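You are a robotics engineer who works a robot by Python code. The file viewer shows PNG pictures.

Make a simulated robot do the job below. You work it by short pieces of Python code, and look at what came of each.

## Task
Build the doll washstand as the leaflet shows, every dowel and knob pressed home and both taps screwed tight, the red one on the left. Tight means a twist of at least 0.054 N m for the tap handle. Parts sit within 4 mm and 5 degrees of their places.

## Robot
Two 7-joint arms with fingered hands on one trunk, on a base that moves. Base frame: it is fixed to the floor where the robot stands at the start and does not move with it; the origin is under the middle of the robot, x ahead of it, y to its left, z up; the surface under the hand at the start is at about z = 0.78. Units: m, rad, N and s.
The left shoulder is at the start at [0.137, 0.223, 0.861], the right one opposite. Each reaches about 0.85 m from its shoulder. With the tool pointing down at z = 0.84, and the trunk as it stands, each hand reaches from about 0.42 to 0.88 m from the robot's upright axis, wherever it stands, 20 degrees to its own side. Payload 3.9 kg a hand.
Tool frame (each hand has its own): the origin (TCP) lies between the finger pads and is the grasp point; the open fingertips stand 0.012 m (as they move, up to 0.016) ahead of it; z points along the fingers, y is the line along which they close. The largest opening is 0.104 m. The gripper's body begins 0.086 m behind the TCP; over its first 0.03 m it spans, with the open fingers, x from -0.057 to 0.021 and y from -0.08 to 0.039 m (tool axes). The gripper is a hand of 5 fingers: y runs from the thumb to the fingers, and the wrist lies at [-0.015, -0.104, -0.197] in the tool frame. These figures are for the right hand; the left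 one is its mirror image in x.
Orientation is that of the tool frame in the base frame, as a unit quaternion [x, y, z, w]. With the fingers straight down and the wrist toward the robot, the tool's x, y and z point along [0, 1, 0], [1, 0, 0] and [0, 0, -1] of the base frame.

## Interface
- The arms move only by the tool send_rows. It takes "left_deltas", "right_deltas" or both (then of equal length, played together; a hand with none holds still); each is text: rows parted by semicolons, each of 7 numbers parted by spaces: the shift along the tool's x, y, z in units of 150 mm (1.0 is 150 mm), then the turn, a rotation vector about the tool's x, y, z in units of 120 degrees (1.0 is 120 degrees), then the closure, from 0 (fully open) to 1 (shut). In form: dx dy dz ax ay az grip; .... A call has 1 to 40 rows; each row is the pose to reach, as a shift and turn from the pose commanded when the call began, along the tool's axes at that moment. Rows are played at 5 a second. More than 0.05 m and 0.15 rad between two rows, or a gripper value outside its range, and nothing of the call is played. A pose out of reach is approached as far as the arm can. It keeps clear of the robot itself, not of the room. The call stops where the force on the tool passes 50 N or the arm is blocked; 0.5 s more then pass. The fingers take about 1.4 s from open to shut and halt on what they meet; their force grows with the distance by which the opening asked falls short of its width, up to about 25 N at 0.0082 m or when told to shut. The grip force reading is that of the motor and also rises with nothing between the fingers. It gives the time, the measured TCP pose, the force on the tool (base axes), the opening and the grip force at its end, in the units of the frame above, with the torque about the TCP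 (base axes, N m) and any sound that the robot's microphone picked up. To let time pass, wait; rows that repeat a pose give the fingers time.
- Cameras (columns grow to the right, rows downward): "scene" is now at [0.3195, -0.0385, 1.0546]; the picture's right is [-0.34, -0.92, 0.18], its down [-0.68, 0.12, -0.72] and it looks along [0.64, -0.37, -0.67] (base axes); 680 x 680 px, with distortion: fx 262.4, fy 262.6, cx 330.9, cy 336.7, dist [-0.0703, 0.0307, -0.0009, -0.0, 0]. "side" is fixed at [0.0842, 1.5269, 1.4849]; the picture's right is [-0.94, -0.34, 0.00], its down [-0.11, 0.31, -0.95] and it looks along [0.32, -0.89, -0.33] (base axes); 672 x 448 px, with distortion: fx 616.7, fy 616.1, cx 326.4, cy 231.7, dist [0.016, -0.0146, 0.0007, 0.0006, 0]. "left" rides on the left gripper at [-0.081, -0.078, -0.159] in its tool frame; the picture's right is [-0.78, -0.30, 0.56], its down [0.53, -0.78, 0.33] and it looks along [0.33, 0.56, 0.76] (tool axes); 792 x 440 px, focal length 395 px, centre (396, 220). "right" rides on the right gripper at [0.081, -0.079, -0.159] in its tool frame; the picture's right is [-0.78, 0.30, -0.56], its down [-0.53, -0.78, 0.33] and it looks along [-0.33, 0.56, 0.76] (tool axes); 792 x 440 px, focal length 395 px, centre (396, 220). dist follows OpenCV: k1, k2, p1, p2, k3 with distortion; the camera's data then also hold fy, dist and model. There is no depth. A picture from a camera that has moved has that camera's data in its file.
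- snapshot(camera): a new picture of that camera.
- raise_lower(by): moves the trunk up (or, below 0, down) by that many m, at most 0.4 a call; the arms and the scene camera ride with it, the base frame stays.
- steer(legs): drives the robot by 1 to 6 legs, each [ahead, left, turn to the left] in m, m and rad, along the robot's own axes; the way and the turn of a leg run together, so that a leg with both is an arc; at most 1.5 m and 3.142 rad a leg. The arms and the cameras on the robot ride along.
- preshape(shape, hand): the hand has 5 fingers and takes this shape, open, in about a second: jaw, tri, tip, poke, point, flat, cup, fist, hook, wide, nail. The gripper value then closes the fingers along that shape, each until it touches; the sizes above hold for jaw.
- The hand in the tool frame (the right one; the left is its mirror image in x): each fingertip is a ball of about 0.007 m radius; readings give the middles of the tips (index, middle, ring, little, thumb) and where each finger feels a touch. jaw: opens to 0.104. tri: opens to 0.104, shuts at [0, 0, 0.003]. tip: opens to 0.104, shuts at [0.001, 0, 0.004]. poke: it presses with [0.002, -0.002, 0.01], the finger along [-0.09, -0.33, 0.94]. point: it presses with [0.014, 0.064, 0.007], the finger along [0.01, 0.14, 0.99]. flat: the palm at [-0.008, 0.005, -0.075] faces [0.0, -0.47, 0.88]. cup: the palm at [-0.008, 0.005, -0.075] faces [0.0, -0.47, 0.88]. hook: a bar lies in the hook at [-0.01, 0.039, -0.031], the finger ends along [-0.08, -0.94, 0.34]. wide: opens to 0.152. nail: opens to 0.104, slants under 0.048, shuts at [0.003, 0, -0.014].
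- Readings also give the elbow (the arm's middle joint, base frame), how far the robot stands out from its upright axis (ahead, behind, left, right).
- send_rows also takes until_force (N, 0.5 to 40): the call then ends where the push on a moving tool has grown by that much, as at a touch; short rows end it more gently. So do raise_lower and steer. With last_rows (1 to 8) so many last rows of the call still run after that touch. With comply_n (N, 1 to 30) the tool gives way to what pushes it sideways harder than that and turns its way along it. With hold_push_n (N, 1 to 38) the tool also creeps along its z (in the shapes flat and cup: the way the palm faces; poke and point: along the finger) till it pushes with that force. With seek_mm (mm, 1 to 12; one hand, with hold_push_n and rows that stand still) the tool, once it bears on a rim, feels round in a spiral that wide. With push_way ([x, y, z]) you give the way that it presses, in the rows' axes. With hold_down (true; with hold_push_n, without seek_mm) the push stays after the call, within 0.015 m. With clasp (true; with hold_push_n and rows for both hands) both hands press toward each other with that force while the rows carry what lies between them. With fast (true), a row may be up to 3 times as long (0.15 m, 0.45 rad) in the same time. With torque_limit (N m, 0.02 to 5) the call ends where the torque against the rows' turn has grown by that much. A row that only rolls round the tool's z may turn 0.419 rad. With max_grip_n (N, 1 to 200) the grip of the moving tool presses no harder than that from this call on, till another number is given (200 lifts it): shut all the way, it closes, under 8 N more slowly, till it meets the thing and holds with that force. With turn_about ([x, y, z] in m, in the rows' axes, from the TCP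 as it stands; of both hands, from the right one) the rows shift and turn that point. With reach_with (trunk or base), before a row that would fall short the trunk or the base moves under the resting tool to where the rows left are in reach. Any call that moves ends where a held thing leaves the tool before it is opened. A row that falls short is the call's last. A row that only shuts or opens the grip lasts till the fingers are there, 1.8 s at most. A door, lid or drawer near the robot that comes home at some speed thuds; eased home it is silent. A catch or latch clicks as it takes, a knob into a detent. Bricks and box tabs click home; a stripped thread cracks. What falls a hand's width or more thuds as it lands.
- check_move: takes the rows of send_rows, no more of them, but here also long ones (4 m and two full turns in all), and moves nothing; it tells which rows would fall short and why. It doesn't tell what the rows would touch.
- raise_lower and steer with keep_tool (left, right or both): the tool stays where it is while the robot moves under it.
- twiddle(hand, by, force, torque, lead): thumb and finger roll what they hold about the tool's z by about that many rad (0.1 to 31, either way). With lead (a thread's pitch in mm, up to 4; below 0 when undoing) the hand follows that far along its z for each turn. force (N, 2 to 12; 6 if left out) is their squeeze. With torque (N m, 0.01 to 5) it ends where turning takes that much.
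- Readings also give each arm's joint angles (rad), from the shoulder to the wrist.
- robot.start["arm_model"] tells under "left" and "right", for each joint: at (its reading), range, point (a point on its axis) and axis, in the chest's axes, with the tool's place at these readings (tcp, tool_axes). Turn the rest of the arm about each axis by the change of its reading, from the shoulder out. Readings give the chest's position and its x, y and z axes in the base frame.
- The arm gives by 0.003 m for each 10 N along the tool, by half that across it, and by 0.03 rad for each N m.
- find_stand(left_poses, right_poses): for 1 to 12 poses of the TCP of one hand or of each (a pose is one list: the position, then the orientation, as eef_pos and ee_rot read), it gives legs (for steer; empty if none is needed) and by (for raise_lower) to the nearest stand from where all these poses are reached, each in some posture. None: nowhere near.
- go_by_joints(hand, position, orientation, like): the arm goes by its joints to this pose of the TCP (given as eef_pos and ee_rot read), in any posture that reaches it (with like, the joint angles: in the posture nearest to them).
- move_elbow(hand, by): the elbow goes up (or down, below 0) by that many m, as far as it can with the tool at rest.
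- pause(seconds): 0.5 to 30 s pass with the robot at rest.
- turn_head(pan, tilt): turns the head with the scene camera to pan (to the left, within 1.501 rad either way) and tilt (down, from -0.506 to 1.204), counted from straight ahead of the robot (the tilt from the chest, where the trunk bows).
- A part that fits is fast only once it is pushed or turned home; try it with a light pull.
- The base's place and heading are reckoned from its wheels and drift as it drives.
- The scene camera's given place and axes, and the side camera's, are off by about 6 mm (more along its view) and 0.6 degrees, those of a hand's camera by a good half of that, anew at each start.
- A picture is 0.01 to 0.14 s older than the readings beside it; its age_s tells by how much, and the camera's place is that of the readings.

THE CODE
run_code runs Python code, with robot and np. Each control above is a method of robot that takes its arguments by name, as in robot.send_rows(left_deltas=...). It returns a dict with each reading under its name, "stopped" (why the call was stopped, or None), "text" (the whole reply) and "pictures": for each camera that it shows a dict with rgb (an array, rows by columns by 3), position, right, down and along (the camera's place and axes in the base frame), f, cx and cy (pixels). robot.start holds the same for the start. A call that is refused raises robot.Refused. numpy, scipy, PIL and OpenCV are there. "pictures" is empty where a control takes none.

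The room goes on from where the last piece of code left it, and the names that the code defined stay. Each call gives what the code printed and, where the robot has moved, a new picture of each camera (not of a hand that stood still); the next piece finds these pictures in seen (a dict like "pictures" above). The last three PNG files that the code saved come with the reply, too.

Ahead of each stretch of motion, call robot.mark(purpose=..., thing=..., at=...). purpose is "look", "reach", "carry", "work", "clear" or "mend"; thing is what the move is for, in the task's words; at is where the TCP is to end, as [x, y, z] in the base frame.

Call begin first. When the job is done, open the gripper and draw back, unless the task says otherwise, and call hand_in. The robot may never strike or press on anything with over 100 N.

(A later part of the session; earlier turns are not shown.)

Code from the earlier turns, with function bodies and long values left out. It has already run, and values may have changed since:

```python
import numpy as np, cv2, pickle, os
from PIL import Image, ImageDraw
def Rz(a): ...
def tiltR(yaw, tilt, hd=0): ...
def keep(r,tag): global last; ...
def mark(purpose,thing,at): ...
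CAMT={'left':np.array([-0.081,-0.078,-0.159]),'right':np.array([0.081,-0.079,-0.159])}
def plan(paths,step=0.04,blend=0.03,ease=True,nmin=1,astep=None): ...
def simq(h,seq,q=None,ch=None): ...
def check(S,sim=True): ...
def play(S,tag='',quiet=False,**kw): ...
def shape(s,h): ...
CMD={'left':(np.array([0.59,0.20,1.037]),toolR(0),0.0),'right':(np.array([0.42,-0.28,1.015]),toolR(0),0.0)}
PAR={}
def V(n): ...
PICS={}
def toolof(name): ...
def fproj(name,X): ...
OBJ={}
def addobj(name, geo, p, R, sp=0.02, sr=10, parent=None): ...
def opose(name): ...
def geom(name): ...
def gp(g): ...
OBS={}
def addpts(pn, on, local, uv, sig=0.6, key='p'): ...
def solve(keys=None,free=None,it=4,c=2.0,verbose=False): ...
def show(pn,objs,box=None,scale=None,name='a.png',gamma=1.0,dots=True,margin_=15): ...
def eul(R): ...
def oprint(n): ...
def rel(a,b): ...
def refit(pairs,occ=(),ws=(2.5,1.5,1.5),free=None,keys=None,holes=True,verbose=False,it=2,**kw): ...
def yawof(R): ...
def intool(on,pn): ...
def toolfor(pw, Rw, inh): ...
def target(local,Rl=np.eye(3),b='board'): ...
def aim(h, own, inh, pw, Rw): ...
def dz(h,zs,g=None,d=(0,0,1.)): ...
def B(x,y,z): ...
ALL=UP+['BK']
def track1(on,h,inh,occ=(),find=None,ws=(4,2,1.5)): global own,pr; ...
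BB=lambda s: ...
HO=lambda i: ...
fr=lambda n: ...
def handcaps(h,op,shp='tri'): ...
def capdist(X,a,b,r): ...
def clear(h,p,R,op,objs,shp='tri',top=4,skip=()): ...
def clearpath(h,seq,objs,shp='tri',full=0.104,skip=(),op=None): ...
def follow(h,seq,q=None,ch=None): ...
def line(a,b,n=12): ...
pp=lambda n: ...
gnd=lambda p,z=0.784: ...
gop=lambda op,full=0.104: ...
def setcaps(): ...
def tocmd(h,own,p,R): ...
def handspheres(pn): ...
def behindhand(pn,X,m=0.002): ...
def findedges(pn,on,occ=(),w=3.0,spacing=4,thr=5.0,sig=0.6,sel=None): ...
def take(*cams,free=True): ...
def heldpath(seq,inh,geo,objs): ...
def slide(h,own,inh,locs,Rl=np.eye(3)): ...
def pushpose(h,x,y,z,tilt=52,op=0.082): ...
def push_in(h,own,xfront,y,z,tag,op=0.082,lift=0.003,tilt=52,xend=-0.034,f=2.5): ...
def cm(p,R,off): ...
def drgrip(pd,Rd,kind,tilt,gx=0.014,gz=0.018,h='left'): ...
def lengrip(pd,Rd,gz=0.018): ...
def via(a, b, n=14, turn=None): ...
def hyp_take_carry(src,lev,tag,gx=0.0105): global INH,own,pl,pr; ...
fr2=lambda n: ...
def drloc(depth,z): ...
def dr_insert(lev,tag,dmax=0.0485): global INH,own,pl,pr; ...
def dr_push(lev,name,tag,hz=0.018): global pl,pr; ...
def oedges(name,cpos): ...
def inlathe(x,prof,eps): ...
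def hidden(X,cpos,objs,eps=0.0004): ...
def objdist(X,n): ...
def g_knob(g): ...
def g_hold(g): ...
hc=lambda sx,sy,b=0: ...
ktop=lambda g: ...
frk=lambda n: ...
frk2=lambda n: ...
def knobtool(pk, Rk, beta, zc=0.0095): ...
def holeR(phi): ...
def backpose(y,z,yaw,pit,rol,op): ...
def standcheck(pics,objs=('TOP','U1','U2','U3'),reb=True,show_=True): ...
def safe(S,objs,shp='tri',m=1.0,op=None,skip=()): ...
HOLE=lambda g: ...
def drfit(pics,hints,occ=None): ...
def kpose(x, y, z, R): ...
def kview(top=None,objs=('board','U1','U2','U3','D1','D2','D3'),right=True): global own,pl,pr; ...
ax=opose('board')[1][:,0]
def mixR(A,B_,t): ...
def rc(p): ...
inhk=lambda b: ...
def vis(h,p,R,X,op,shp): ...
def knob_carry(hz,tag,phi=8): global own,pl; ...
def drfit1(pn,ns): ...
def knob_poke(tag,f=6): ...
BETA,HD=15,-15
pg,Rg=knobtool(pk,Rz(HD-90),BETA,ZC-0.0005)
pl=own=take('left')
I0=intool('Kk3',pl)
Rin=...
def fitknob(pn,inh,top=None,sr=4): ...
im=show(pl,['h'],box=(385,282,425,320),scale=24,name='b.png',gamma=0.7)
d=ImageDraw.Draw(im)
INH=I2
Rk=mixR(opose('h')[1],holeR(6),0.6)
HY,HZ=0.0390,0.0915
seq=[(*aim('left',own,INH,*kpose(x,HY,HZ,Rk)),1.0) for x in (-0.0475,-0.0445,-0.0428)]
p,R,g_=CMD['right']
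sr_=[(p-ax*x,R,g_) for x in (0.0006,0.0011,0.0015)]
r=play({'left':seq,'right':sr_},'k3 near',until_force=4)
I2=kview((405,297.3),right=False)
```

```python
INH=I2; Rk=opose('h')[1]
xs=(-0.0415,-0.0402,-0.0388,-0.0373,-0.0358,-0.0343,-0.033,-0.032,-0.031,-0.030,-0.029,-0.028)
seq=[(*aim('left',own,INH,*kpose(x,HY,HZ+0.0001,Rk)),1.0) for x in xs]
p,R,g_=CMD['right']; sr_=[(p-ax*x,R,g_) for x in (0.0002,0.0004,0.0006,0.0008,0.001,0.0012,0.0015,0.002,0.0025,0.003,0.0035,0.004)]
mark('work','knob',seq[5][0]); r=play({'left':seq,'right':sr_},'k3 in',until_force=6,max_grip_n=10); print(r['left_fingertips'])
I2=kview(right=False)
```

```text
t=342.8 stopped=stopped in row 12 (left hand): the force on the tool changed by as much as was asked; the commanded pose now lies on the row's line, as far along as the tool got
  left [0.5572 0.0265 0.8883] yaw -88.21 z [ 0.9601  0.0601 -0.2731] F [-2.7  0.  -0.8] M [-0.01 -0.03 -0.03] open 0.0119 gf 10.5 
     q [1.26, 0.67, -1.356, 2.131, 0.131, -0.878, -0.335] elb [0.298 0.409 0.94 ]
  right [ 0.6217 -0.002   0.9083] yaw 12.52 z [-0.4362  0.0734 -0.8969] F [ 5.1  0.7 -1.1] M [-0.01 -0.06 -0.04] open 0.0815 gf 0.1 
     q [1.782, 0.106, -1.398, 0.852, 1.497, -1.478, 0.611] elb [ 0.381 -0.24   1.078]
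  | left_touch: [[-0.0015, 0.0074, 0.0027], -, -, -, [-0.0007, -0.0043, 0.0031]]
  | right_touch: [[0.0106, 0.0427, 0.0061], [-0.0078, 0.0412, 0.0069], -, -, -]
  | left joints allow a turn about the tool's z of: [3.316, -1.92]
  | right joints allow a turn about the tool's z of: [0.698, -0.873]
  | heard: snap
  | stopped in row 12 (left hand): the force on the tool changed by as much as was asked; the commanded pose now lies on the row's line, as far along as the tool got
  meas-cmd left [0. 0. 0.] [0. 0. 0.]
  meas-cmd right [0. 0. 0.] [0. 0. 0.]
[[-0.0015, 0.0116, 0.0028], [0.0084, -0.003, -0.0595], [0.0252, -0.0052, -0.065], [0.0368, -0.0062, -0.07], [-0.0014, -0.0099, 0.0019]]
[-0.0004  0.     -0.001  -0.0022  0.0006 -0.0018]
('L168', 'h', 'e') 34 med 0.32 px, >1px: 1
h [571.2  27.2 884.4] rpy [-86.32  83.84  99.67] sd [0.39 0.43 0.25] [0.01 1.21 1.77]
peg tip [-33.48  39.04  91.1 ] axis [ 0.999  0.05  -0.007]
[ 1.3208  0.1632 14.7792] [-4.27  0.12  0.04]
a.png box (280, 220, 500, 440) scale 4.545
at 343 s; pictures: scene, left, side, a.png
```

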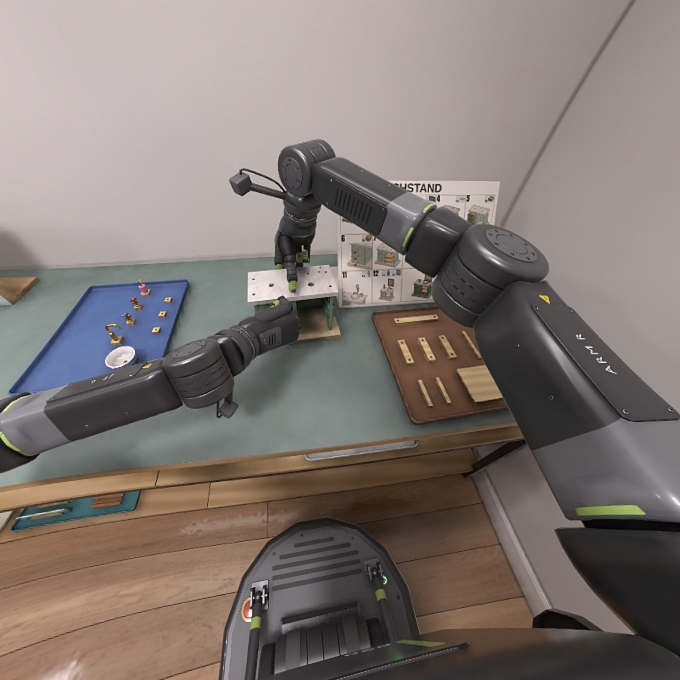

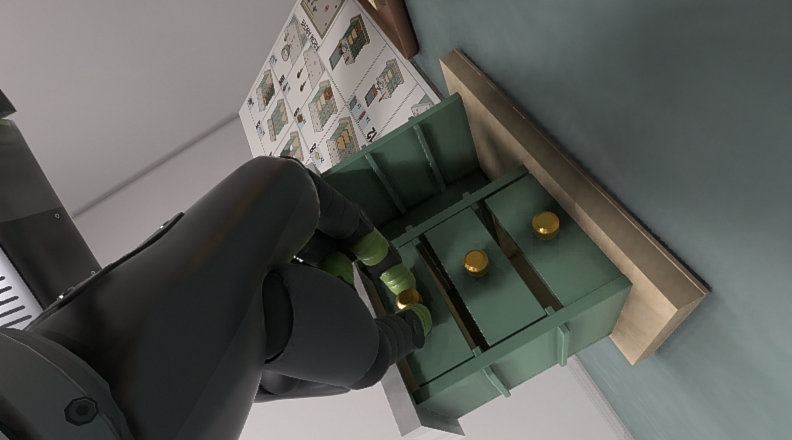

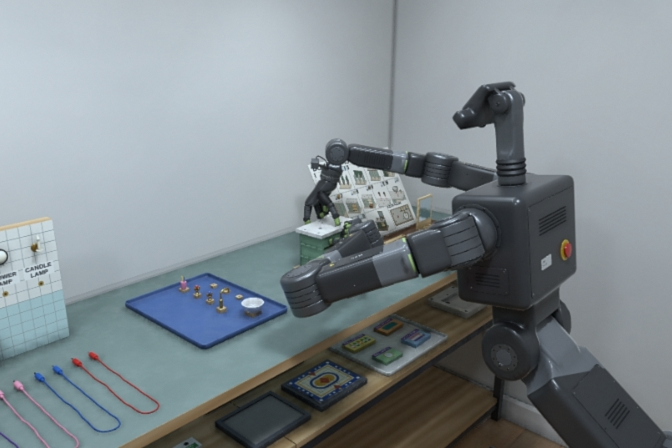

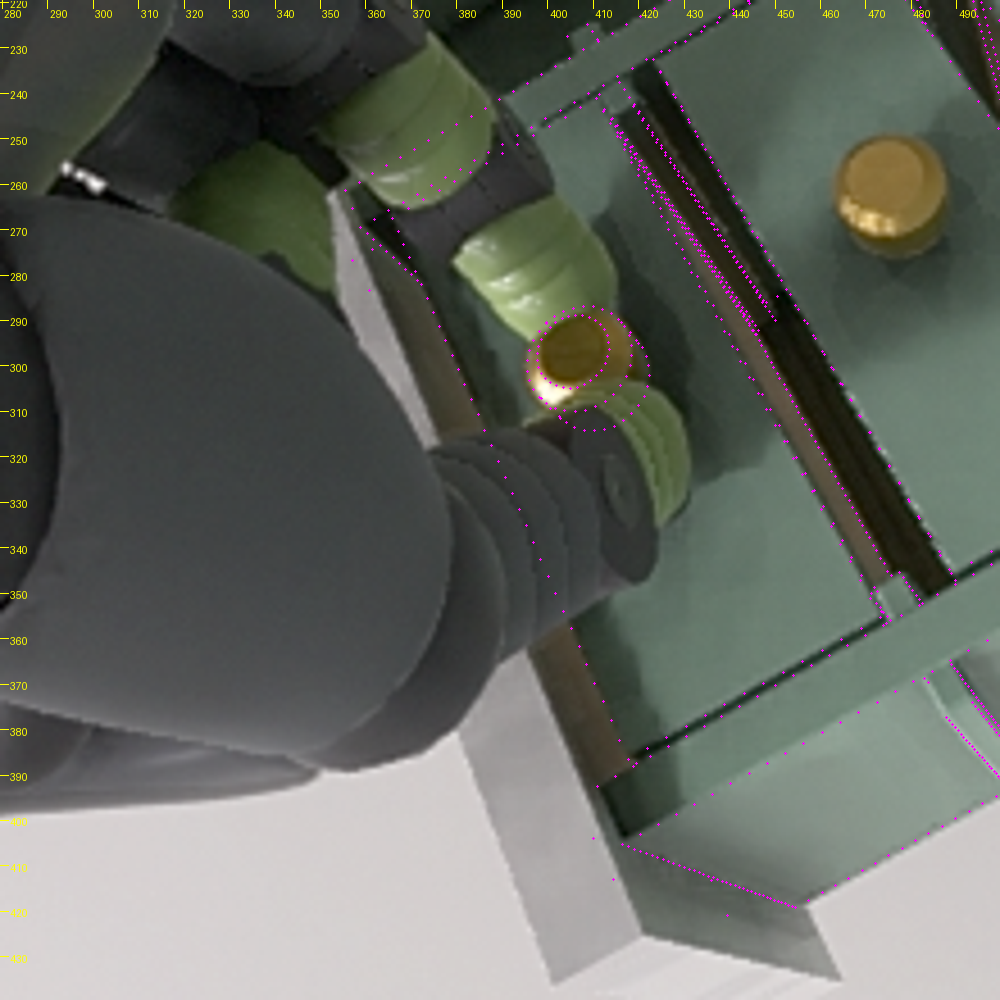

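```python
addobj('K3','knob',[-0.0387,0.039,0.0914],opose('board')[1].T@holeR(0),[0.0003,0.001,0.001],[0.01,2,2],parent='board'); KDONE=['K1','K2','K3']
addobj('BK','back',[0.044,0,0.0003],np.eye(3),0.0005,[0.1,1,0.1],parent='board'); addobj('D2','dr',[-0.039,0.0387,0.0385],np.eye(3),0.001,0.5,parent='board')
print(gp('shelf'),geom('s2b'),OBJ['s2b']['parent']); oprint('s2b'); print(gp('up'),geom('U1')['boxes']); 
for n in ('U1','U2','U3'): print(n,rel(n,'board')[0]*1000,eul(rel(n,'board')[1]))
print(gp('bask'),geom('bs')); oprint('bs'); oprint('mr')
```

```text
{'d': 80.09, 'w': 70.67, 't': 4.0} {'boxes': [((np.float64(-0.04004609351400881), np.float64(-0.035335392038751565), np.float64(-0.004)), (np.float64(0.04004609351400881), np.float64(0.035335392038751565), 0))]} None
s2b [ 388.  -383.2  795.3] rpy [-0.11 -0.06  1.59] sd [0.57 0.67 0.49] [0.1  0.1  0.79]
{'w': 80.0, 't': 6.0, 'h': 109.62, 'r': 4.01, 'z1': 37.68, 'z2': 75.5, 'rt': 2.96, 'rl': 38.68, 'a': 25.0, 'dl': 10.0, 'rd': 2.24} [((np.float64(-0.04), np.float64(-0.003), 0), (np.float64(0.04), np.float64(0.003), np.float64(0.10961602772981484))), ((np.float64(-0.03867990617423139), np.float64(0.003), np.float64(0.03471743710049763)), (np.float64(0.03867990617423139), np.float64(0.007013370420002697), np.float64(0.03767839548315688))), ((np.float64(-0.03867990617423139), np.float64(-0.007013370420002697), np.float64(0.03471743710049763)), (np.float64(0.03867990617423139), np.float64(-0.003), np.float64(0.03767839548315688))), ((np.float64(-0.03867990617423139), np.float64(0.003), np.float64(0.07254263995932267)), (np.float64(0.03867990617423139), np.float64(0.007013370420002697), np.float64(0.07550359834198192))), ((np.float64(-0.03867990617423139), np.float64(-0.007013370420002697), np.float64(0.07254263995932267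)), (np.float64(0.03867990617423139), np.float64(-0.003), np.float64(0.07550359834198192)))]
U1 [  0.2381 -77.9078   0.2971] [ 0.07  0.07 -0.1 ]
U2 [ 0.1579 -0.002   0.5196] [ 0.03  0.18 -0.12]
U3 [-0.1133 78.1577  0.1602] [-0.06  0.03 -0.15]
{'d': 63.36, 'w': 53.07, 'h': 24.65, 't': 2.5} {'boxes': [((np.float64(-0.031679958706187804), np.float64(0.024034479679053585), 0), (np.float64(0.031679958706187804), np.float64(0.026534479679053584), np.float64(0.024650116366103533))), ((np.float64(-0.031679958706187804), np.float64(-0.026534479679053584), 0), (np.float64(0.031679958706187804), np.float64(-0.024034479679053585), np.float64(0.024650116366103533))), ((np.float64(-0.031679958706187804), np.float64(-0.026534479679053584), 0), (np.float64(-0.029179958706187805), np.float64(0.026534479679053584), np.float64(0.024650116366103533))), ((np.float64(0.029179958706187805), np.float64(-0.026534479679053584), 0), (np.float64(0.031679958706187804), np.float64(0.026534479679053584), np.float64(0.024650116366103533)))], 'occl': [((np.float64(-0.031679958706187804), np.float64(-0.026534479679053584), 0), (np.float64(0.031679958706187804), np.float64(0.026534479679053584), 0.003))]}
bs [ 390.9 -508.   784.2] rpy [-0.07  0.08  0.48] sd [0.76 2.07 1.47] [0.29 0.28 0.79]
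mr [ 590.4 -493.2  795.2] rpy [-0.05  0.06  0.12] sd [1.59 1.8  1.79] [0.29 0.29 1.08]
at 343 s; pictures: none, as the robot has not moved
```

```python
def shgrip(ps,Rs,tilt,gx=0.011,h='right',gz=-0.0015):
    s=1 if h=='left' else -1; R=Rs@tiltR(-90*s,tilt)
    return ps+Rs@np.array([-0.040+gx,0,gz])-R@np.array([0,0,0.003]),R
ps,Rs=opose('s2b'); STD=ALL+['board']+KDONE
for tilt in (25,30,35,40):
    p_,R_=shgrip(ps,Rs,tilt); inh=(R_.T@(ps-p_),R_.T@Rs)
    print(tilt,'pick',clear('right',p_,R_,0.086,['table','bs','mr'],'tip',3),follow('right',line(CMD['right'],(p_+[0,0,0.1],R_))+line((p_+[0,0,0.1],R_),(p_,R_)))[:3])
    for lev in (0.0382,0.076):
        for dep in (0.048,0.055):
            pi,Ri=toolfor(*target([-0.040+dep-0.040,-0.039,lev+0.004]),inh); print('    ',lev,dep,clear('right',pi,Ri,0.07,STD+['table'],'tip',3),clear('right',pi,Ri,0.085,STD,'tip',1))
    print('    ',follow('right',line((p_+[0,0,0.1],R_),(pi,Ri)),q=follow('right',line(CMD['right'],(p_+[0,0,0.1],R_)))[2])[:3])
```

```text
25 pick [(0.7, 'table', 'i1'), (39.1, 'bs', 'thumb2'), (213.8, 'mr', 'l2')] (np.float64(0.0002), 0.38, array([ 1.38,  1.78, -1.55,  2.04,  2.24, -0.83, -1.87]))
     0.0382 0.048 [(-8.7, 'TOP', 'l3'), (7.2, 'U2', 'l3'), (13.1, 'U1', 'thumb')] [(-8.7, 'TOP', 'l3')]
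     0.0382 0.055 [(-13.8, 'TOP', 'l3'), (6.1, 'U1', 'thumb'), (6.1, 'U2', 'l3')] [(-13.8, 'TOP', 'l3')]
     0.076 0.048 [(0.3, 'TOP', 'r3'), (13.1, 'U1', 'thumb'), (15.6, 'U2', 'i1')] [(0.3, 'TOP', 'r3')]
     0.076 0.055 [(-3.0, 'TOP', 'r3'), (6.1, 'U1', 'thumb'), (8.6, 'U2', 'i1')] [(-3.0, 'TOP', 'r3')]
     (np.float64(0.0), 0.38, array([ 1.57,  0.65, -1.35,  1.71,  1.53, -0.95, -0.76]))
30 pick [(0.6, 'table', 'i1'), (39.1, 'bs', 'thumb'), (219.1, 'mr', 'l2')] (np.float64(0.0002), 0.33, array([ 1.45,  1.83, -1.64,  2.07,  2.26, -0.76, -1.97]))
     0.0382 0.048 [(-3.8, 'TOP', 'l3'), (9.2, 'U2', 'l3'), (13.1, 'U1', 'thumb')] [(-3.8, 'TOP', 'l3')]
     0.0382 0.055 [(-9.5, 'TOP', 'l3'), (6.1, 'U1', 'thumb'), (6.9, 'U2', 'l3')] [(-9.5, 'TOP', 'l3')]
     0.076 0.048 [(4.0, 'TOP', 'r3'), (13.1, 'U1', 'thumb'), (15.4, 'U2', 'i1')] [(4.0, 'TOP', 'r3')]
     0.076 0.055 [(-1.2, 'TOP', 'r3'), (6.1, 'U1', 'thumb'), (8.4, 'U2', 'i1')] [(-1.2, 'TOP', 'r3')]
     (np.float64(0.0), 0.33, array([ 1.57,  0.69, -1.39,  1.78,  1.44, -0.87, -0.72]))
35 pick [(0.5, 'table', 'i1'), (39.1, 'bs', 'thumb'), (219.4, 'mr', 'thumb')] (np.float64(0.0002), 0.28, array([ 1.53,  1.87, -1.74,  2.1 ,  2.29, -0.7 , -2.09]))
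     0.0382 0.048 [(1.0, 'TOP', 'l3'), (12.5, 'U2', 'l3'), (13.1, 'U1', 'thumb')] [(1.0, 'TOP', 'l3')]
     0.0382 0.055 [(-5.1, 'TOP', 'l3'), (6.1, 'U1', 'thumb'), (8.1, 'U2', 'i1')] [(-5.1, 'TOP', 'l3')]
     0.076 0.048 [(7.9, 'TOP', 'r3'), (13.1, 'U1', 'thumb'), (15.3, 'U2', 'i1')] [(7.9, 'TOP', 'r3')]
     0.076 0.055 [(1.9, 'TOP', 'r3'), (6.1, 'U1', 'thumb'), (8.3, 'U2', 'i1')] [(1.9, 'TOP', 'r3')]
     (np.float64(0.0), 0.29, array([ 1.58,  0.72, -1.43,  1.84,  1.33, -0.8 , -0.66]))
40 pick [(0.4, 'table', 'i1'), (39.1, 'bs', 'thumb'), (219.4, 'mr', 'thumb')] (np.float64(0.0002), 0.24, array([ 1.62,  1.91, -1.85,  2.12,  2.32, -0.65, -2.2 ]))
     0.0382 0.048 [(5.9, 'TOP', 'l3'), (13.1, 'U1', 'thumb'), (15.0, 'U2', 'i1')] [(5.9, 'TOP', 'l3')]
     0.0382 0.055 [(-0.3, 'TOP', 'l3'), (6.1, 'U1', 'thumb'), (8.0, 'U2', 'i1')] [(-0.3, 'TOP', 'l3')]
     0.076 0.048 [(11.8, 'TOP', 'r3'), (13.1, 'U1', 'thumb'), (15.1, 'U2', 'i1')] [(11.8, 'TOP', 'r3')]
     0.076 0.055 [(5.4, 'TOP', 'r3'), (6.1, 'U1', 'thumb'), (8.1, 'U2', 'i1')] [(5.4, 'TOP', 'r3')]
     (np.float64(0.0), 0.24, array([ 1.58,  0.74, -1.46,  1.9 ,  1.2 , -0.74, -0.6 ]))
at 343 s; pictures: none, as the robot has not moved
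```

```python
TILT=41; pgS,RgS=shgrip(ps,Rs,TILT); INHs=(RgS.T@(ps-pgS),RgS.T@Rs); aR=CMD['right']
wR=[(aR[0]+ax*0.016+[0,0,0.003],aR[1],aR[2]),(aR[0]+ax*0.014+[0,0,0.055],aR[1],aR[2]),(np.array([0.56,-0.10,0.975]),mixR(aR[1],RgS,0.35),aR[2]),(np.array([0.44,-0.28,0.92]),mixR(aR[1],RgS,0.85),aR[2]),(pgS+[0,0,0.045],RgS,aR[2])]
S=plan({'right':wR},step=0.035,blend=0.012); o=simq('right',S['right'])
for i in range(0,len(o),3): print(i,np.round(S['right'][i][0],3),np.round(o[i][0],2),'elb',np.round(o[i][2],2),'wr',np.round(o[i][3],2))
print(np.round(o[-1][0],2),np.round(o[-1][2],2)); print(safe(S,STD+['mr','bs','table'],'tri'))
pi,Ri=toolfor(*target([-0.085,-0.039,0.045]),INHs)
pts=[B(x,y,z) for x in (-0.04,) for y in (-0.003,-0.075) for z in (0.042,)]+[B(-0.10,-0.004,0.045),B(-0.07,-0.074,0.045),B(0.0,-0.075,0.04)]
aL=CMD['left']
def hidby(h,p,R,op,shp,c,X):
    P_,r_,nm=handcaps(h,op,shp); Sx=P_@R.T+p; D=X-c; L=np.linalg.norm(D); D=D/L; t=np.clip((Sx-c)@D,0,L); return round(float((np.linalg.norm(Sx-c-t[:,None]*D,axis=1)-r_).min()*1000))
for pL,RL in [(np.array([0.50,0.12,0.90]),aL[1]),(np.array([0.50,0.12,0.88]),tiltR(-90,55,-10)),(np.array([0.51,0.10,0.89]),tiltR(-100,50,-20)),(np.array([0.52,0.10,0.88]),tiltR(-80,45,-20)),(np.array([0.52,0.12,0.88]),tiltR(-70,40,-30)),(np.array([0.49,0.23,0.88]),tiltR(-60,30,-30))]:
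    c=pL+RL@CAMT['left']; print(pL,np.round(c,3),follow('left',line(aL,(pL,RL)))[:2]); print('   ',[(vis('left',pL,RL,X,0.02,'tip')[:3],hidby('right',pi,Ri,0.07,'tip',c,X)) for X in pts])
```

```text
0 [ 0.635 -0.001  0.912] [ 1.79  0.05 -1.39  0.71  1.5  -1.48  0.53] elb [ 0.38 -0.22  1.08] wr [ 0.63 -0.05  1.13]
3 [ 0.617 -0.025  0.966] [ 1.86  0.18 -1.37  0.93  1.51 -1.53  0.52] elb [ 0.38 -0.26  1.11] wr [ 0.6  -0.07  1.18]
6 [ 0.573 -0.083  0.973] [ 1.85  0.48 -1.35  1.43  1.47 -1.46  0.44] elb [ 0.35 -0.36  1.1 ] wr [ 0.53 -0.13  1.19]
9 [ 0.536 -0.136  0.964] [ 1.81  0.74 -1.32  1.78  1.43 -1.36  0.24] elb [ 0.31 -0.43  1.08] wr [ 0.47 -0.19  1.17]
12 [ 0.501 -0.189  0.948] [ 1.72  1.02 -1.28  2.03  1.43 -1.19 -0.06] elb [ 0.24 -0.49  1.06] wr [ 0.41 -0.25  1.14]
15 [ 0.466 -0.241  0.932] [ 1.62  1.32 -1.25  2.19  1.54 -0.97 -0.51] elb [ 0.15 -0.54  1.05] wr [ 0.36 -0.32  1.11]
18 [ 0.426 -0.298  0.907] [ 1.49  1.64 -1.3   2.25  1.86 -0.74 -1.19] elb [ 0.05 -0.55  1.06] wr [ 0.31 -0.39  1.07]
21 [ 0.373 -0.365  0.856] [ 1.48  1.9  -1.54  2.2   2.27 -0.67 -1.94] elb [-0.03 -0.54  1.08] wr [ 0.26 -0.47  1.02]
[ 1.51  1.96 -1.63  2.16  2.36 -0.7  -2.14] [-0.05 -0.53  1.08]
right clear [(4.3, 'TOP', 'i1', 3), (4.8, 'BK', 'i1', 0), (5.0, 'TOP', 'i1', 2)]
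right 24 rows; sim err 0.0002 margin 0.27 elbow zmin 1.05 q end [ 1.51  1.96 -1.63  2.16  2.36 -0.7  -2.14] elb [-0.05 -0.53  1.08]
every row is in reach
True
[0.5  0.12 0.9 ] [0.322 0.196 0.875] (np.float64(0.0002), 0.12)
    [((array([429., 140.]), 38.1, 0.329), 40), ((array([395.,  94.]), 35.6, 0.381), 5), ((array([401.,  86.]), 38.8, 0.289), 2), ((array([380.,  70.]), 37.3, 0.362), -7), ((array([410., 122.]), 34.7, 0.408), 25)]
[0.5  0.12 0.88] [0.33  0.214 0.895] (np.float64(0.0), 0.27)
    [((array([428., 189.]), 26.2, 0.338), 44), ((array([412., 140.]), 33.0, 0.393), 12), ((array([426., 129.]), 38.7, 0.301), 3), ((array([409., 113.]), 36.0, 0.375), -2), ((array([414., 171.]), 25.9, 0.418), 33)]
[0.51 0.1  0.89] [0.361 0.221 0.921] (np.float64(0.0001), 0.35)
    [((array([437., 227.]), 18.7, 0.328), 49), ((array([417., 182.]), 24.2, 0.385), 23), ((array([439., 162.]), 37.9, 0.295), 5), ((array([416., 155.]), 30.4, 0.369), 9), ((array([417., 216.]), 13.9, 0.407), 45)]
[0.52 0.1  0.88] [0.351 0.19  0.915] (np.float64(0.0001), 0.36)
    [((array([449., 200.]), 31.7, 0.312), 45), ((array([446., 143.]), 43.4, 0.365), 17), ((array([474., 138.]), 52.3, 0.275), 4), ((array([454., 115.]), 48.6, 0.348), 4), ((array([435., 175.]), 33.1, 0.39), 35)]
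[0.52 0.12 0.88] [0.351 0.204 0.93 ] (np.float64(0.0001), 0.36)
    [((array([467., 188.]), 41.8, 0.324), 47), ((array([476., 133.]), 53.3, 0.379), 21), ((array([509., 135.]), 58.7, 0.289), 4), ((array([492., 109.]), 59.6, 0.362), 8), ((array([456., 162.]), 44.6, 0.403), 40)]
[0.49 0.23 0.88] [0.325 0.29  0.964] (np.float64(0.0001), 0.3)
    [((array([472.,  94.]), 56.1, 0.413), 52), ((array([484.,  50.]), 64.0, 0.47), 29), ((array([516.,  51.]), 65.3, 0.382), 5), ((array([503.,  29.]), 65.4, 0.455), 14), ((array([461.,  74.]), 56.0, 0.492), 52)]
at 343 s; pictures: scene, side
```

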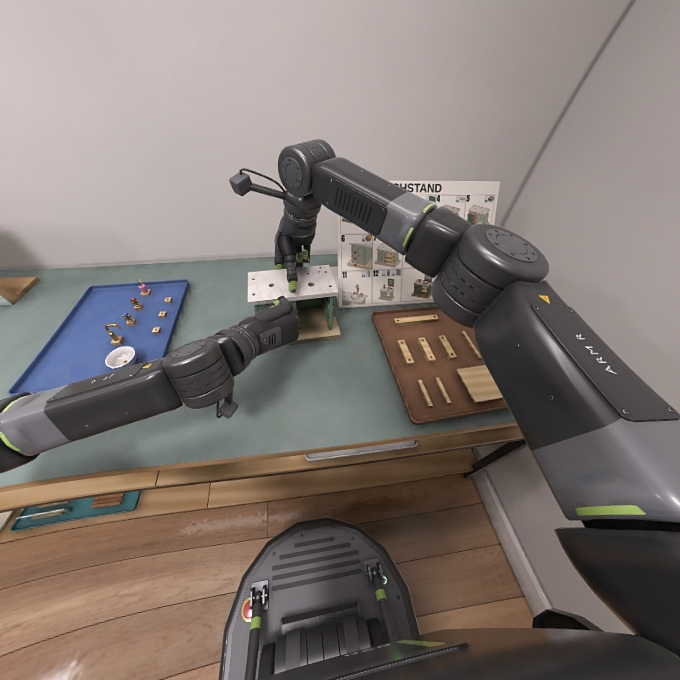

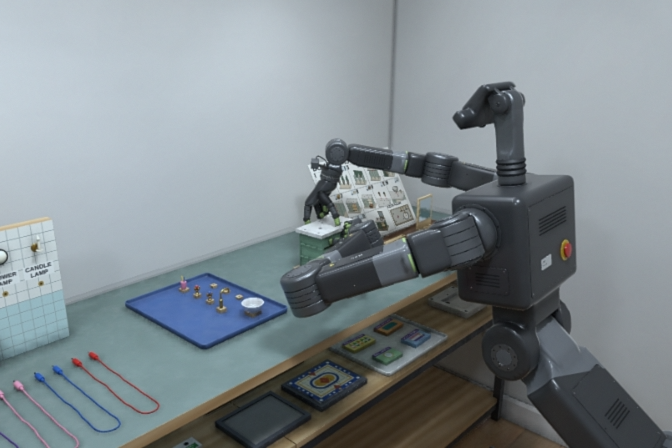

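```python
p,R,_=CMD['left']; go_=gop(0.022); pL,RL=np.array([0.515,0.095,0.88]),tiltR(-76,44,-20)
mark('clear','knob',pL)
r=play({'left':[(p-ax*0.0008,R,1.0),(p-ax*0.0008,R,go_)]},'k3 open'); print(r['left_fingertips'])
if not r['stopped']:
    p,R,_=CMD['left']; wR[-1]=(pgS+[0,0,0.042],RgS,aR[2])
    S=plan({'left':[(p-ax*0.028,R,go_),(pL,RL,go_)],'right':wR},step=0.035,blend=0.012)
    # the left leaves briskly and is there after a third of the rows
    SL=plan({'left':[(p-ax*0.028,R,go_),(pL,RL,go_)]},step=0.02,blend=0.012)['left']; S['left']=SL+[SL[-1]]*(len(S['right'])-len(SL))
    if safe(S,{'left':ALL+['board','K1','K2'],'right':STD+['mr','bs','table']},{'left':'tip','right':'tri'},m=1):
        mark('reach','shelf',pgS); r=play(S,'s2 hover')
        if not r['stopped']: shape('tip','right')
pl,pr=take('left','right'); own=pr; OC=ALL+['board']+KDONE
refit([(pl,o) for o in ['board','U1','U2','U3','TOP']],occ=OC,ws=(6,4,2,1.5),free=['pic:'+pl],verbose=True); print(V('pic:'+pl))
show(pl,OC,name='a.png',gamma=0.7); show(pr,['s2b','bs'],name='b.png',gamma=0.8)
```

```text
t=344.4 stopped=None
  left [0.5575 0.0262 0.8895] yaw -88.21 z [ 0.9609  0.06   -0.2705] F [-1.1  0.3  0.2] M [0.01 0.03 0.02] open 0.0214 gf 0.1 
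     q [1.26, 0.668, -1.354, 2.135, 0.133, -0.883, -0.335] elb [0.297 0.408 0.942]
  | left_touch: [-, -, -, -, [0.0048, -0.0174, 0.0109]]
  | right_touch: [[0.0092, 0.0415, 0.006], -, -, -, -]
  | left joints allow a turn about the tool's z of: [3.316, -1.92]
  meas-cmd left [ 1.1 -0.3  1.2] [ 0.03 -0.16 -0.01]
[[-0.0011, 0.015, 0.0026], [0.0084, -0.003, -0.0595], [0.0252, -0.0052, -0.065], [0.0368, -0.0062, -0.07], [-0.0006, -0.0175, 0.0014]]
left clear [(9.2, 'D3', 'thumb', 0), (11.8, 'TOP', 'thumb', 1), (16.0, 'TOP', 'thumb', 2)]
right clear [(4.3, 'TOP', 'i1', 3), (4.8, 'BK', 'i1', 0), (5.0, 'TOP', 'i1', 2)]
left 24 rows; sim err 0.0002 margin 0.29 elbow zmin 0.93 q end [ 1.33  1.05 -1.33  2.13  0.96 -0.39 -0.25] elb [0.22 0.5  0.99]
right 24 rows; sim err 0.0002 margin 0.27 elbow zmin 1.05 q end [ 1.51  1.95 -1.64  2.16  2.36 -0.7  -2.15] elb [-0.05 -0.53  1.08]
every row is in reach
t=350.4 stopped=None
  left [0.5148 0.0937 0.8808] yaw -84.27 z [ 0.6529 -0.2368 -0.7195] F [-0.5  0.1  0.2] M [ 0.01 -0.01 -0.01] open 0.0207 gf 0.1 
     q [1.309, 1.045, -1.325, 2.126, 0.965, -0.384, -0.267] elb [0.224 0.496 0.992]
  right [ 0.3592 -0.3843  0.8393] yaw 91.71 z [ 0.6554  0.0207 -0.755 ] F [-0.1 -0.2  0. ] M [-0.01  0.02  0.01] open 0.0813 gf 0.0 
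     q [1.552, 1.943, -1.672, 2.155, 2.335, -0.71, -2.124] elb [-0.047 -0.536  1.077]
  | left joints allow a turn about the tool's z of: [4.363, -2.443]
  | right joints allow a turn about the tool's z of: [1.745, -2.269]
  meas-cmd left [-0.2 -1.3  0.8] [ 0.17 -0.05 -0.12]
  meas-cmd right [ 2.1 -0.3  1.3] [0.19 0.09 0.12]
right tip 0.0973 [[0.0, 0.057, 0.0024], [-0.0084, -0.0044, -0.0456], [-0.025, -0.0069, -0.0555], [-0.0359, -0.0081, -0.0622], [0.0, -0.059, 0.0023]]
('L169', 'board', 'e') 170 med 0.26 px, >1px: 10
('L169', 'U1', 'e') 110 med 0.18 px, >1px: 1
('L169', 'U2', 'e') 85 med 0.15 px, >1px: 4
('L169', 'U3', 'e') 111 med 0.31 px, >1px: 9
('L169', 'TOP', 'e') 36 med 0.31 px, >1px: 0
[-0.0002  0.0017  0.0005 -0.0015  0.0024  0.0024]
a.png box (299, 95, 561, 406) scale 3.215
b.png box (262, 203, 392, 403) scale 5.000
at 352 s; pictures: scene, right, left, side, a.png, b.png
```

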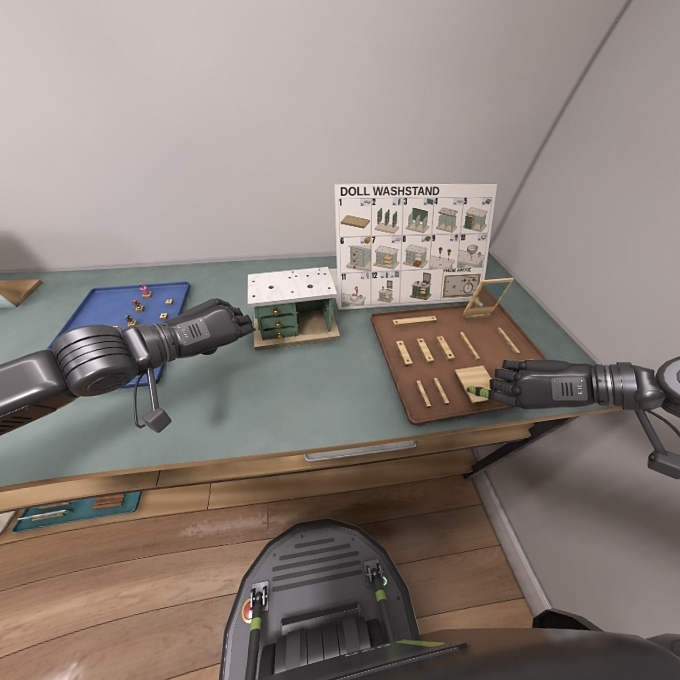

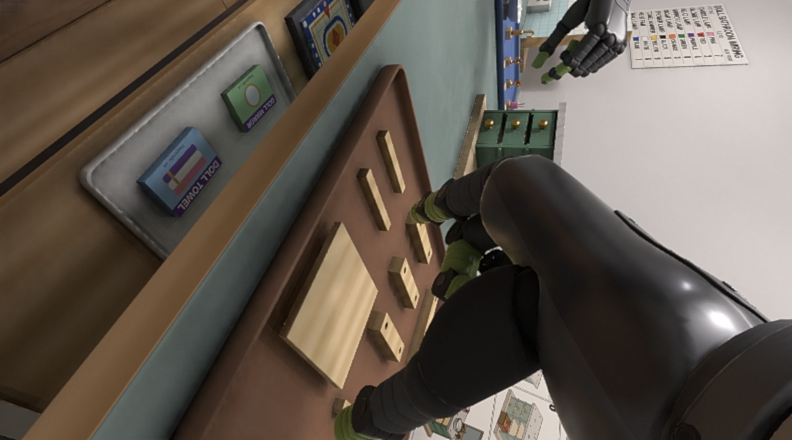

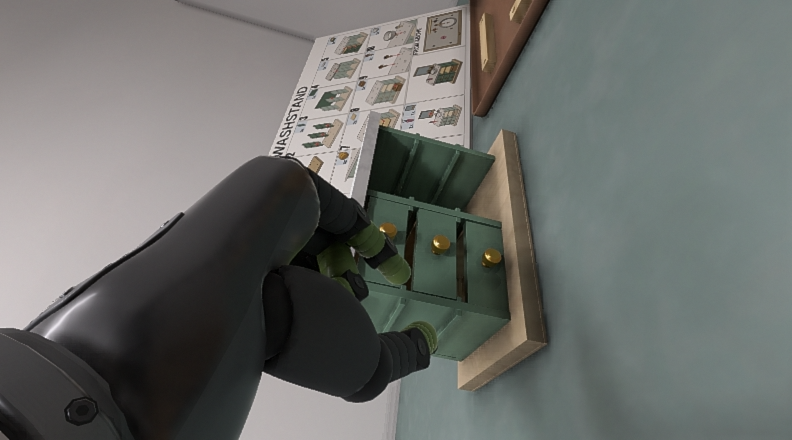

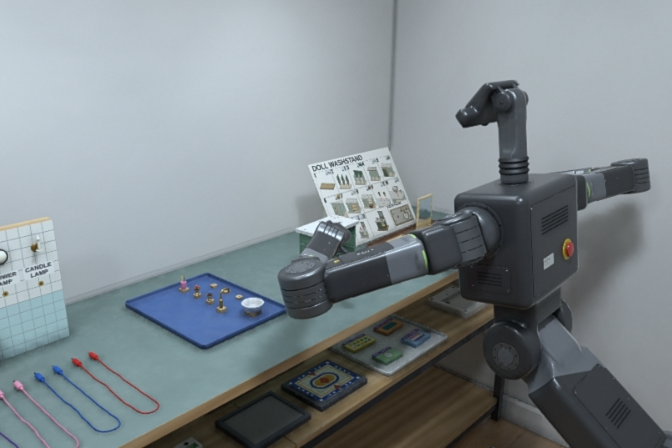

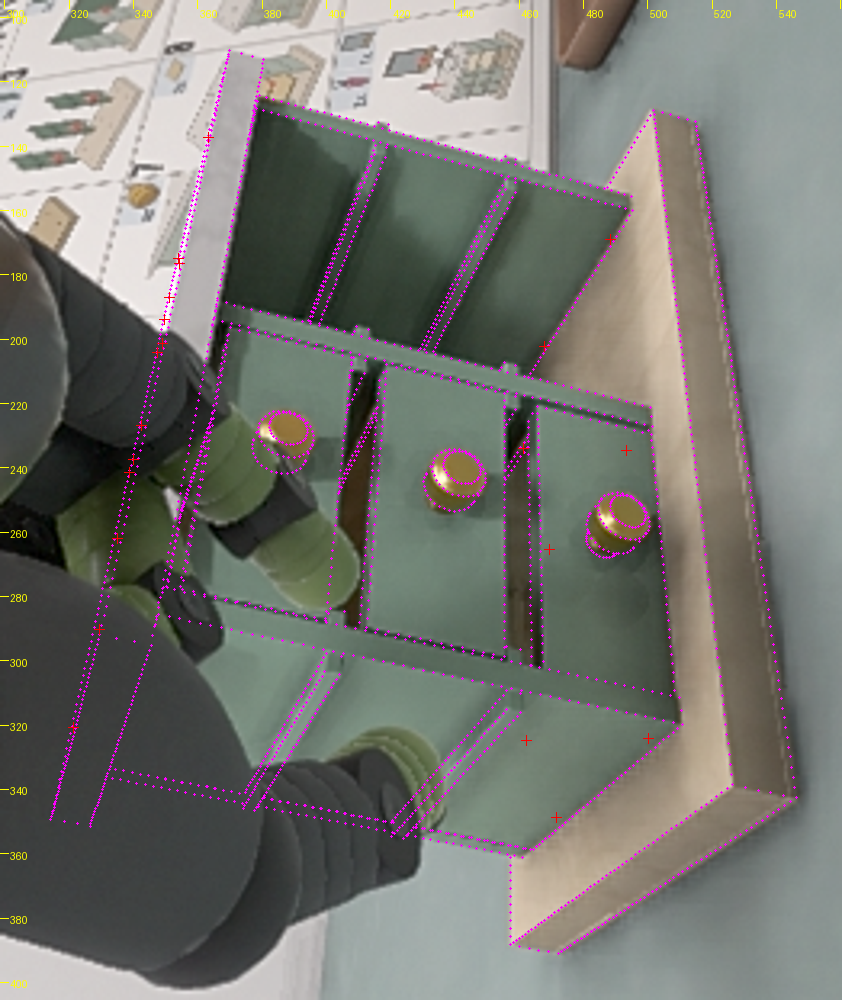

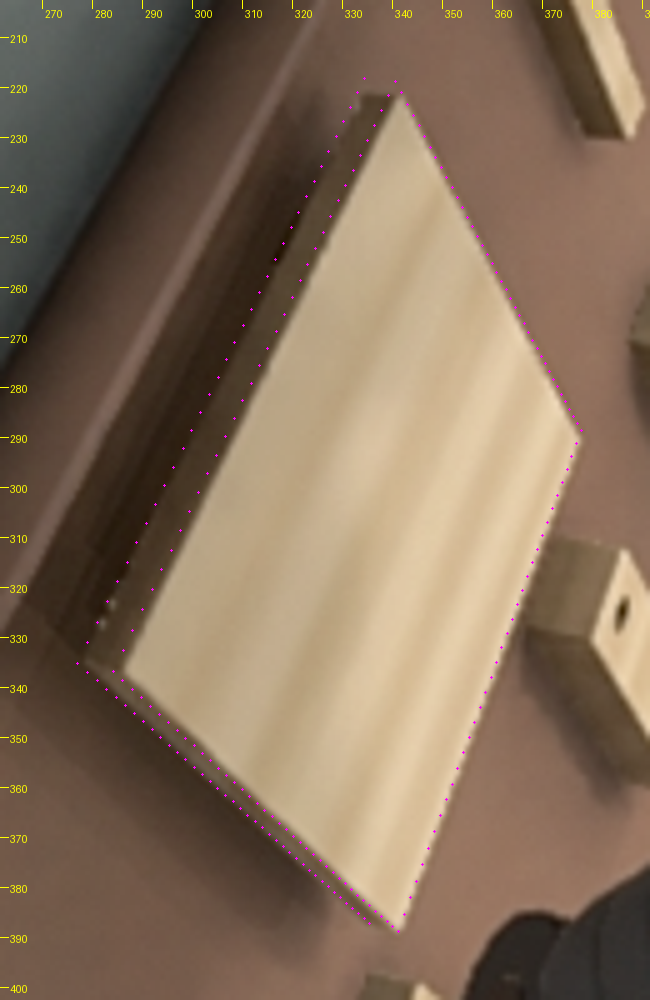

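```python
for k in [k for k in OBS if k[1]=='s2b']: del OBS[k]
addobj('s2b','shelf',ps,Rz(yawof(Rs)),[0.003,0.003,0.0007],[0.1,0.1,2])
refit([(pr,'s2b')],occ=['s2b'],ws=(3,2,1.5),free=['obj:s2b'],verbose=True); oprint('s2b')
ps,Rs=opose('s2b'); pgS,RgS=shgrip(ps,Rs,TILT,gz=-0.001); pc,Rc=tocmd('right',pr,pgS,RgS); print(pgS,(pc-CMD['right'][0])*1000)
show(pr,['s2b'],name='b.png',gamma=0.8)
S=plan({'right':[(pc+[0,0,0.018],Rc,gop(0.088)),(pc,Rc,gop(0.084))]},step=0.012,blend=0.01)
if check(S):
    mark('reach','shelf',pgS); r=play(S,'s2 down',until_force=3); print(r['right_fingertips'])
    pr=own=take('right'); tp,tR=toolof(pr); print((tp-pgS)*1000); show(pr,['s2b'],name='a.png',gamma=0.8,margin_=40)
```

```text
('R170', 's2b', 'e') 148 med 0.30 px, >1px: 6
s2b [ 391.1 -382.4  794.2] rpy [-0.14 -0.04  1.05] sd [0.33 0.13 0.2 ] [0.08 0.07 0.12]
[ 0.3601 -0.383   0.7954] [  2.4906   1.2845 -43.4515]
b.png box (263, 205, 392, 404) scale 5.025
right 6 rows; sim err 0.0002 margin 0.36 elbow zmin 1.07 q end [ 1.54  1.88 -1.82  2.12  2.35 -0.58 -2.24] elb [-0.03 -0.54  1.07]
every row is in reach
t=356.8 stopped=None
  right [ 0.3607 -0.3819  0.7958] yaw 91.19 z [ 0.6552  0.0091 -0.7554] F [-0.1 -0.3 -0.4] M [0.03 0.   0.01] open 0.0861 gf 0.1 
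     q [1.538, 1.887, -1.81, 2.124, 2.351, -0.59, -2.236] elb [-0.031 -0.543  1.072]
  | right joints allow a turn about the tool's z of: [1.396, -2.443]
  meas-cmd right [1.1 0.8 1.2] [-0.02  0.16  0.22]
[[-0.0004, 0.0484, 0.0045], [-0.0087, -0.0035, -0.0465], [-0.025, -0.0069, -0.0555], [-0.0359, -0.0081, -0.0622], [-0.0003, -0.0501, 0.0035]]
[-0.1715  0.5765  0.2504]
a.png box (316, 187, 474, 440) scale 3.953
at 357 s; pictures: scene, right, side, b.png, a.png
```

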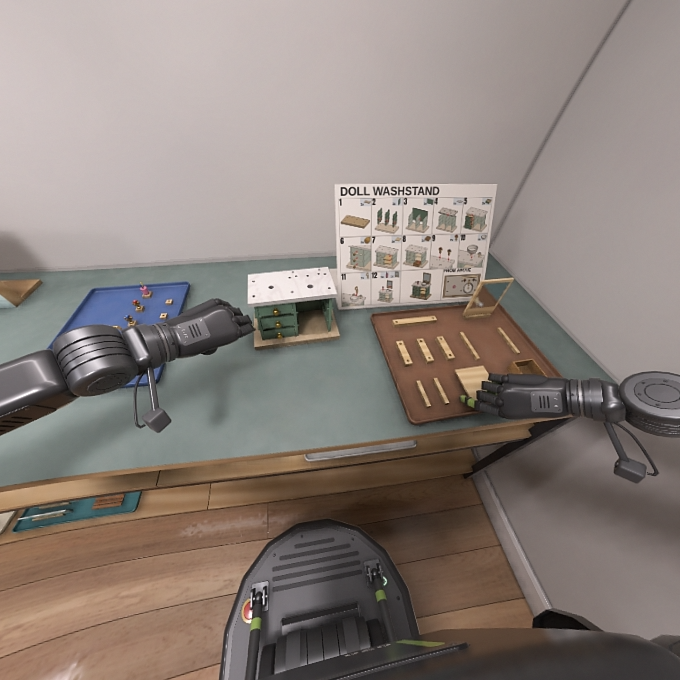

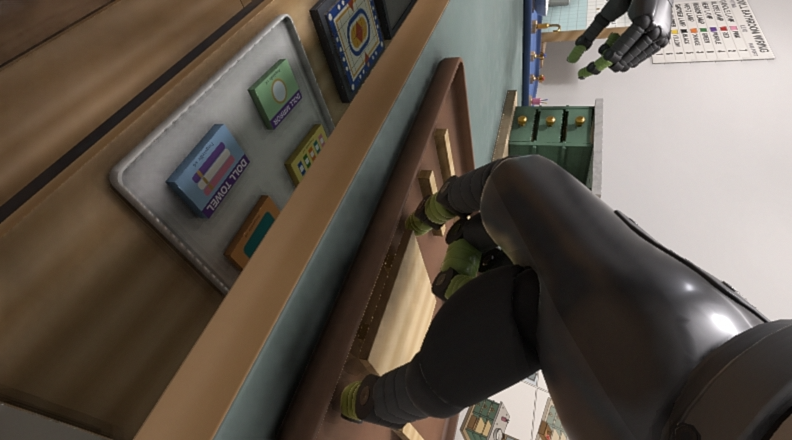

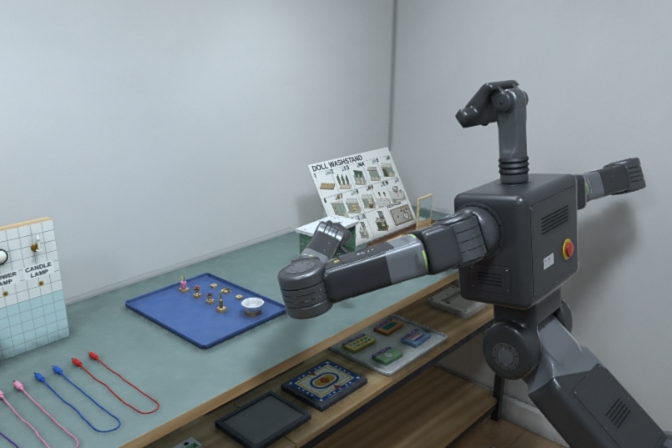

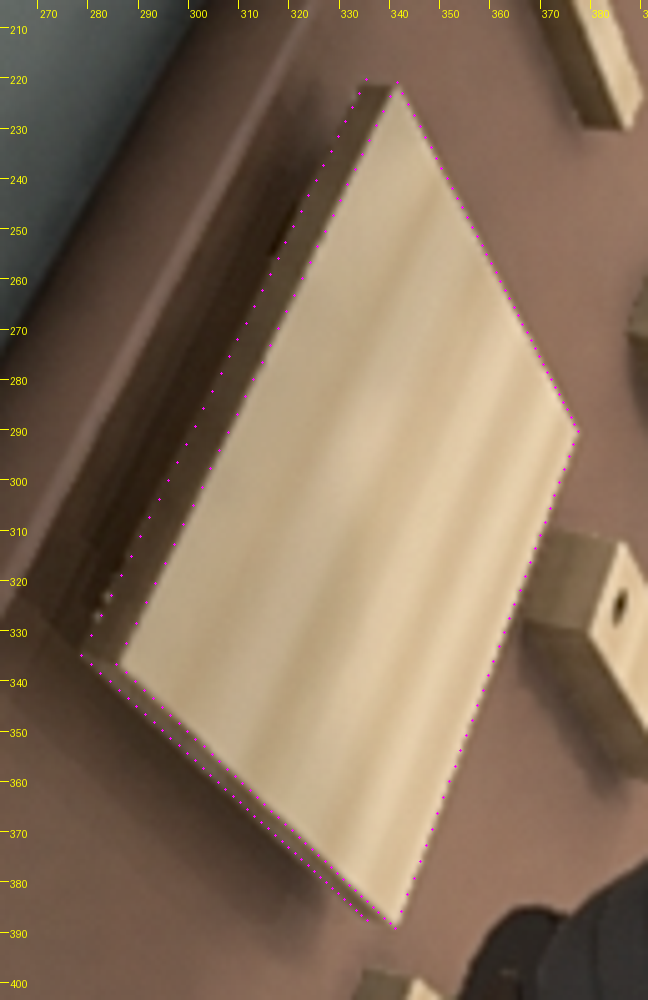

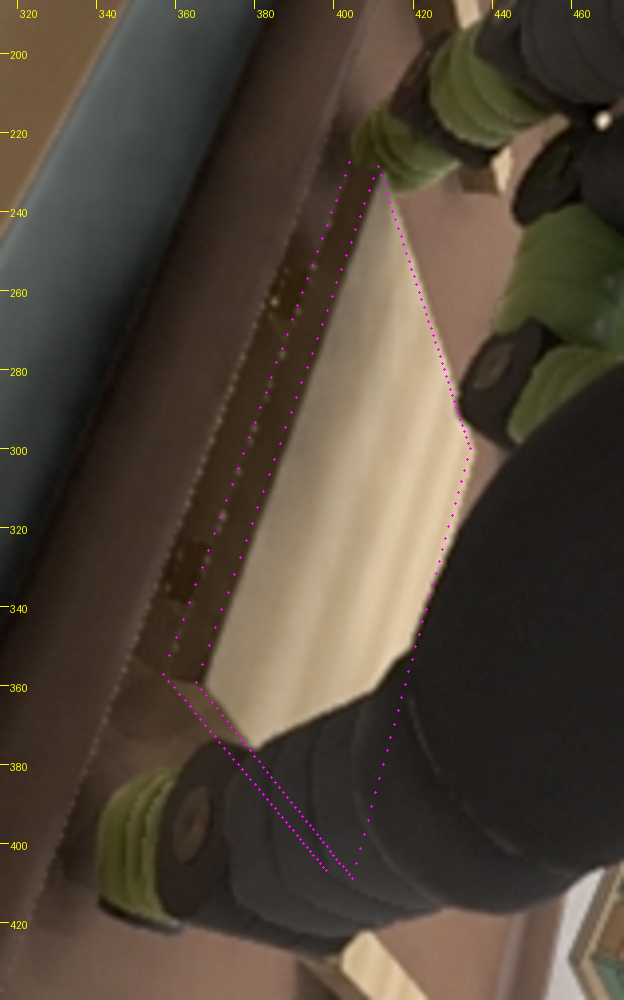

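```python
p,R,g_=CMD['right']
r=play({'right':[(p,R,1.0)]},'s2 pinch',max_grip_n=10); print(r['right_fingertips'])
if r.get('right_touch') and r['right_touch'][0] and r['right_touch'][4]:
    pr=own=take('right'); addobj('h','shelf',*opose('s2b'),0.003,2)
    for k in [k for k in OBS if k[1]=='h']: del OBS[k]
    refit([(pr,'h')],occ=['h'],ws=(4,2,1.5),free=['obj:h'],verbose=True); I0=intool('h',pr); oprint('h')
    mark('carry','shelf',p+[0,0,0.04]); r=play(dz('right',[0.003,0.009,0.018,0.03,0.042]),'s2 lift'); print(r['right_fingertips'])
    INH=track1('h','right',I0,find=dict(sp=0.001,sr=(2,4,2),n=200)); print(INH[0]*1000,I0[0]*1000,eul(I0[1].T@INH[1]))
    show(pr,['h'],name='a.png',gamma=0.8,margin_=40)
```

```text
t=358.5 stopped=None
  right [ 0.3607 -0.3818  0.7959] yaw 91.22 z [ 0.6536  0.0106 -0.7568] F [1.  0.1 0.2] M [0.04 0.01 0.  ] open 0.0486 gf 10.6 
     q [1.538, 1.888, -1.808, 2.124, 2.349, -0.592, -2.234] elb [-0.031 -0.543  1.072]
  | left_mean force: [-0.08, 0.04, -0.01]
  | right_mean force: [0.1, 0.05, 0.06]
  | right_touch: [[0.002, 0.0252, 0.0041], -, -, -, [0.0017, -0.024, 0.004]]
  | right joints allow a turn about the tool's z of: [1.396, -2.443]
  meas-cmd right [1.1 0.9 1.3] [0.06 0.29 0.25]
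[[0.001, 0.0295, 0.0035], [-0.0089, -0.0032, -0.0517], [-0.0253, -0.0067, -0.06], [-0.0362, -0.0064, -0.0667], [0.0009, -0.0291, 0.0028]]
('R172', 'h', 'e') 31 med 0.38 px, >1px: 5
h [ 390.2 -382.1  794.7] rpy [-0.38 -0.16  1.82] sd [2.22 1.92 1.1 ] [0.71 1.05 1.61]
t=359.9 stopped=stopped in row 5 (right hand): the held thing left the tool; the commanded pose is now the measured one
  right [ 0.3586 -0.3838  0.8189] yaw 91.22 z [ 0.6536  0.0106 -0.7568] F [-0.5 -0.2 -0.3] M [-0.01 -0.    0.02] open 0.0109 gf 0.1 
     q [1.532, 1.918, -1.724, 2.149, 2.328, -0.646, -2.159] elb [-0.041 -0.539  1.078]
  | right joints allow a turn about the tool's z of: [1.745, -2.443]
  | stopped in row 5 (right hand): the held thing left the tool; the commanded pose is now the measured one
  meas-cmd right [0. 0. 0.] [0. 0. 0.]
[[0.001, 0.0131, 0.0046], [-0.0088, -0.0037, -0.0466], [-0.0253, -0.007, -0.0557], [-0.0357, -0.0085, -0.0619], [0.0, -0.0146, 0.0032]]
41 med 0.65 h [ 383.3 -382.   819.1] rpy [4.37 3.94 4.39] sd [2.59 0.51 0.54] [0.4  1.3  0.88]
[-18.6633   0.8504  16.4156] [-22.1535  -0.3826  20.6421] [4.72 3.97 2.51]
a.png box (315, 180, 475, 437) scale 3.891
at 360 s; pictures: scene, right, side, a.png
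```

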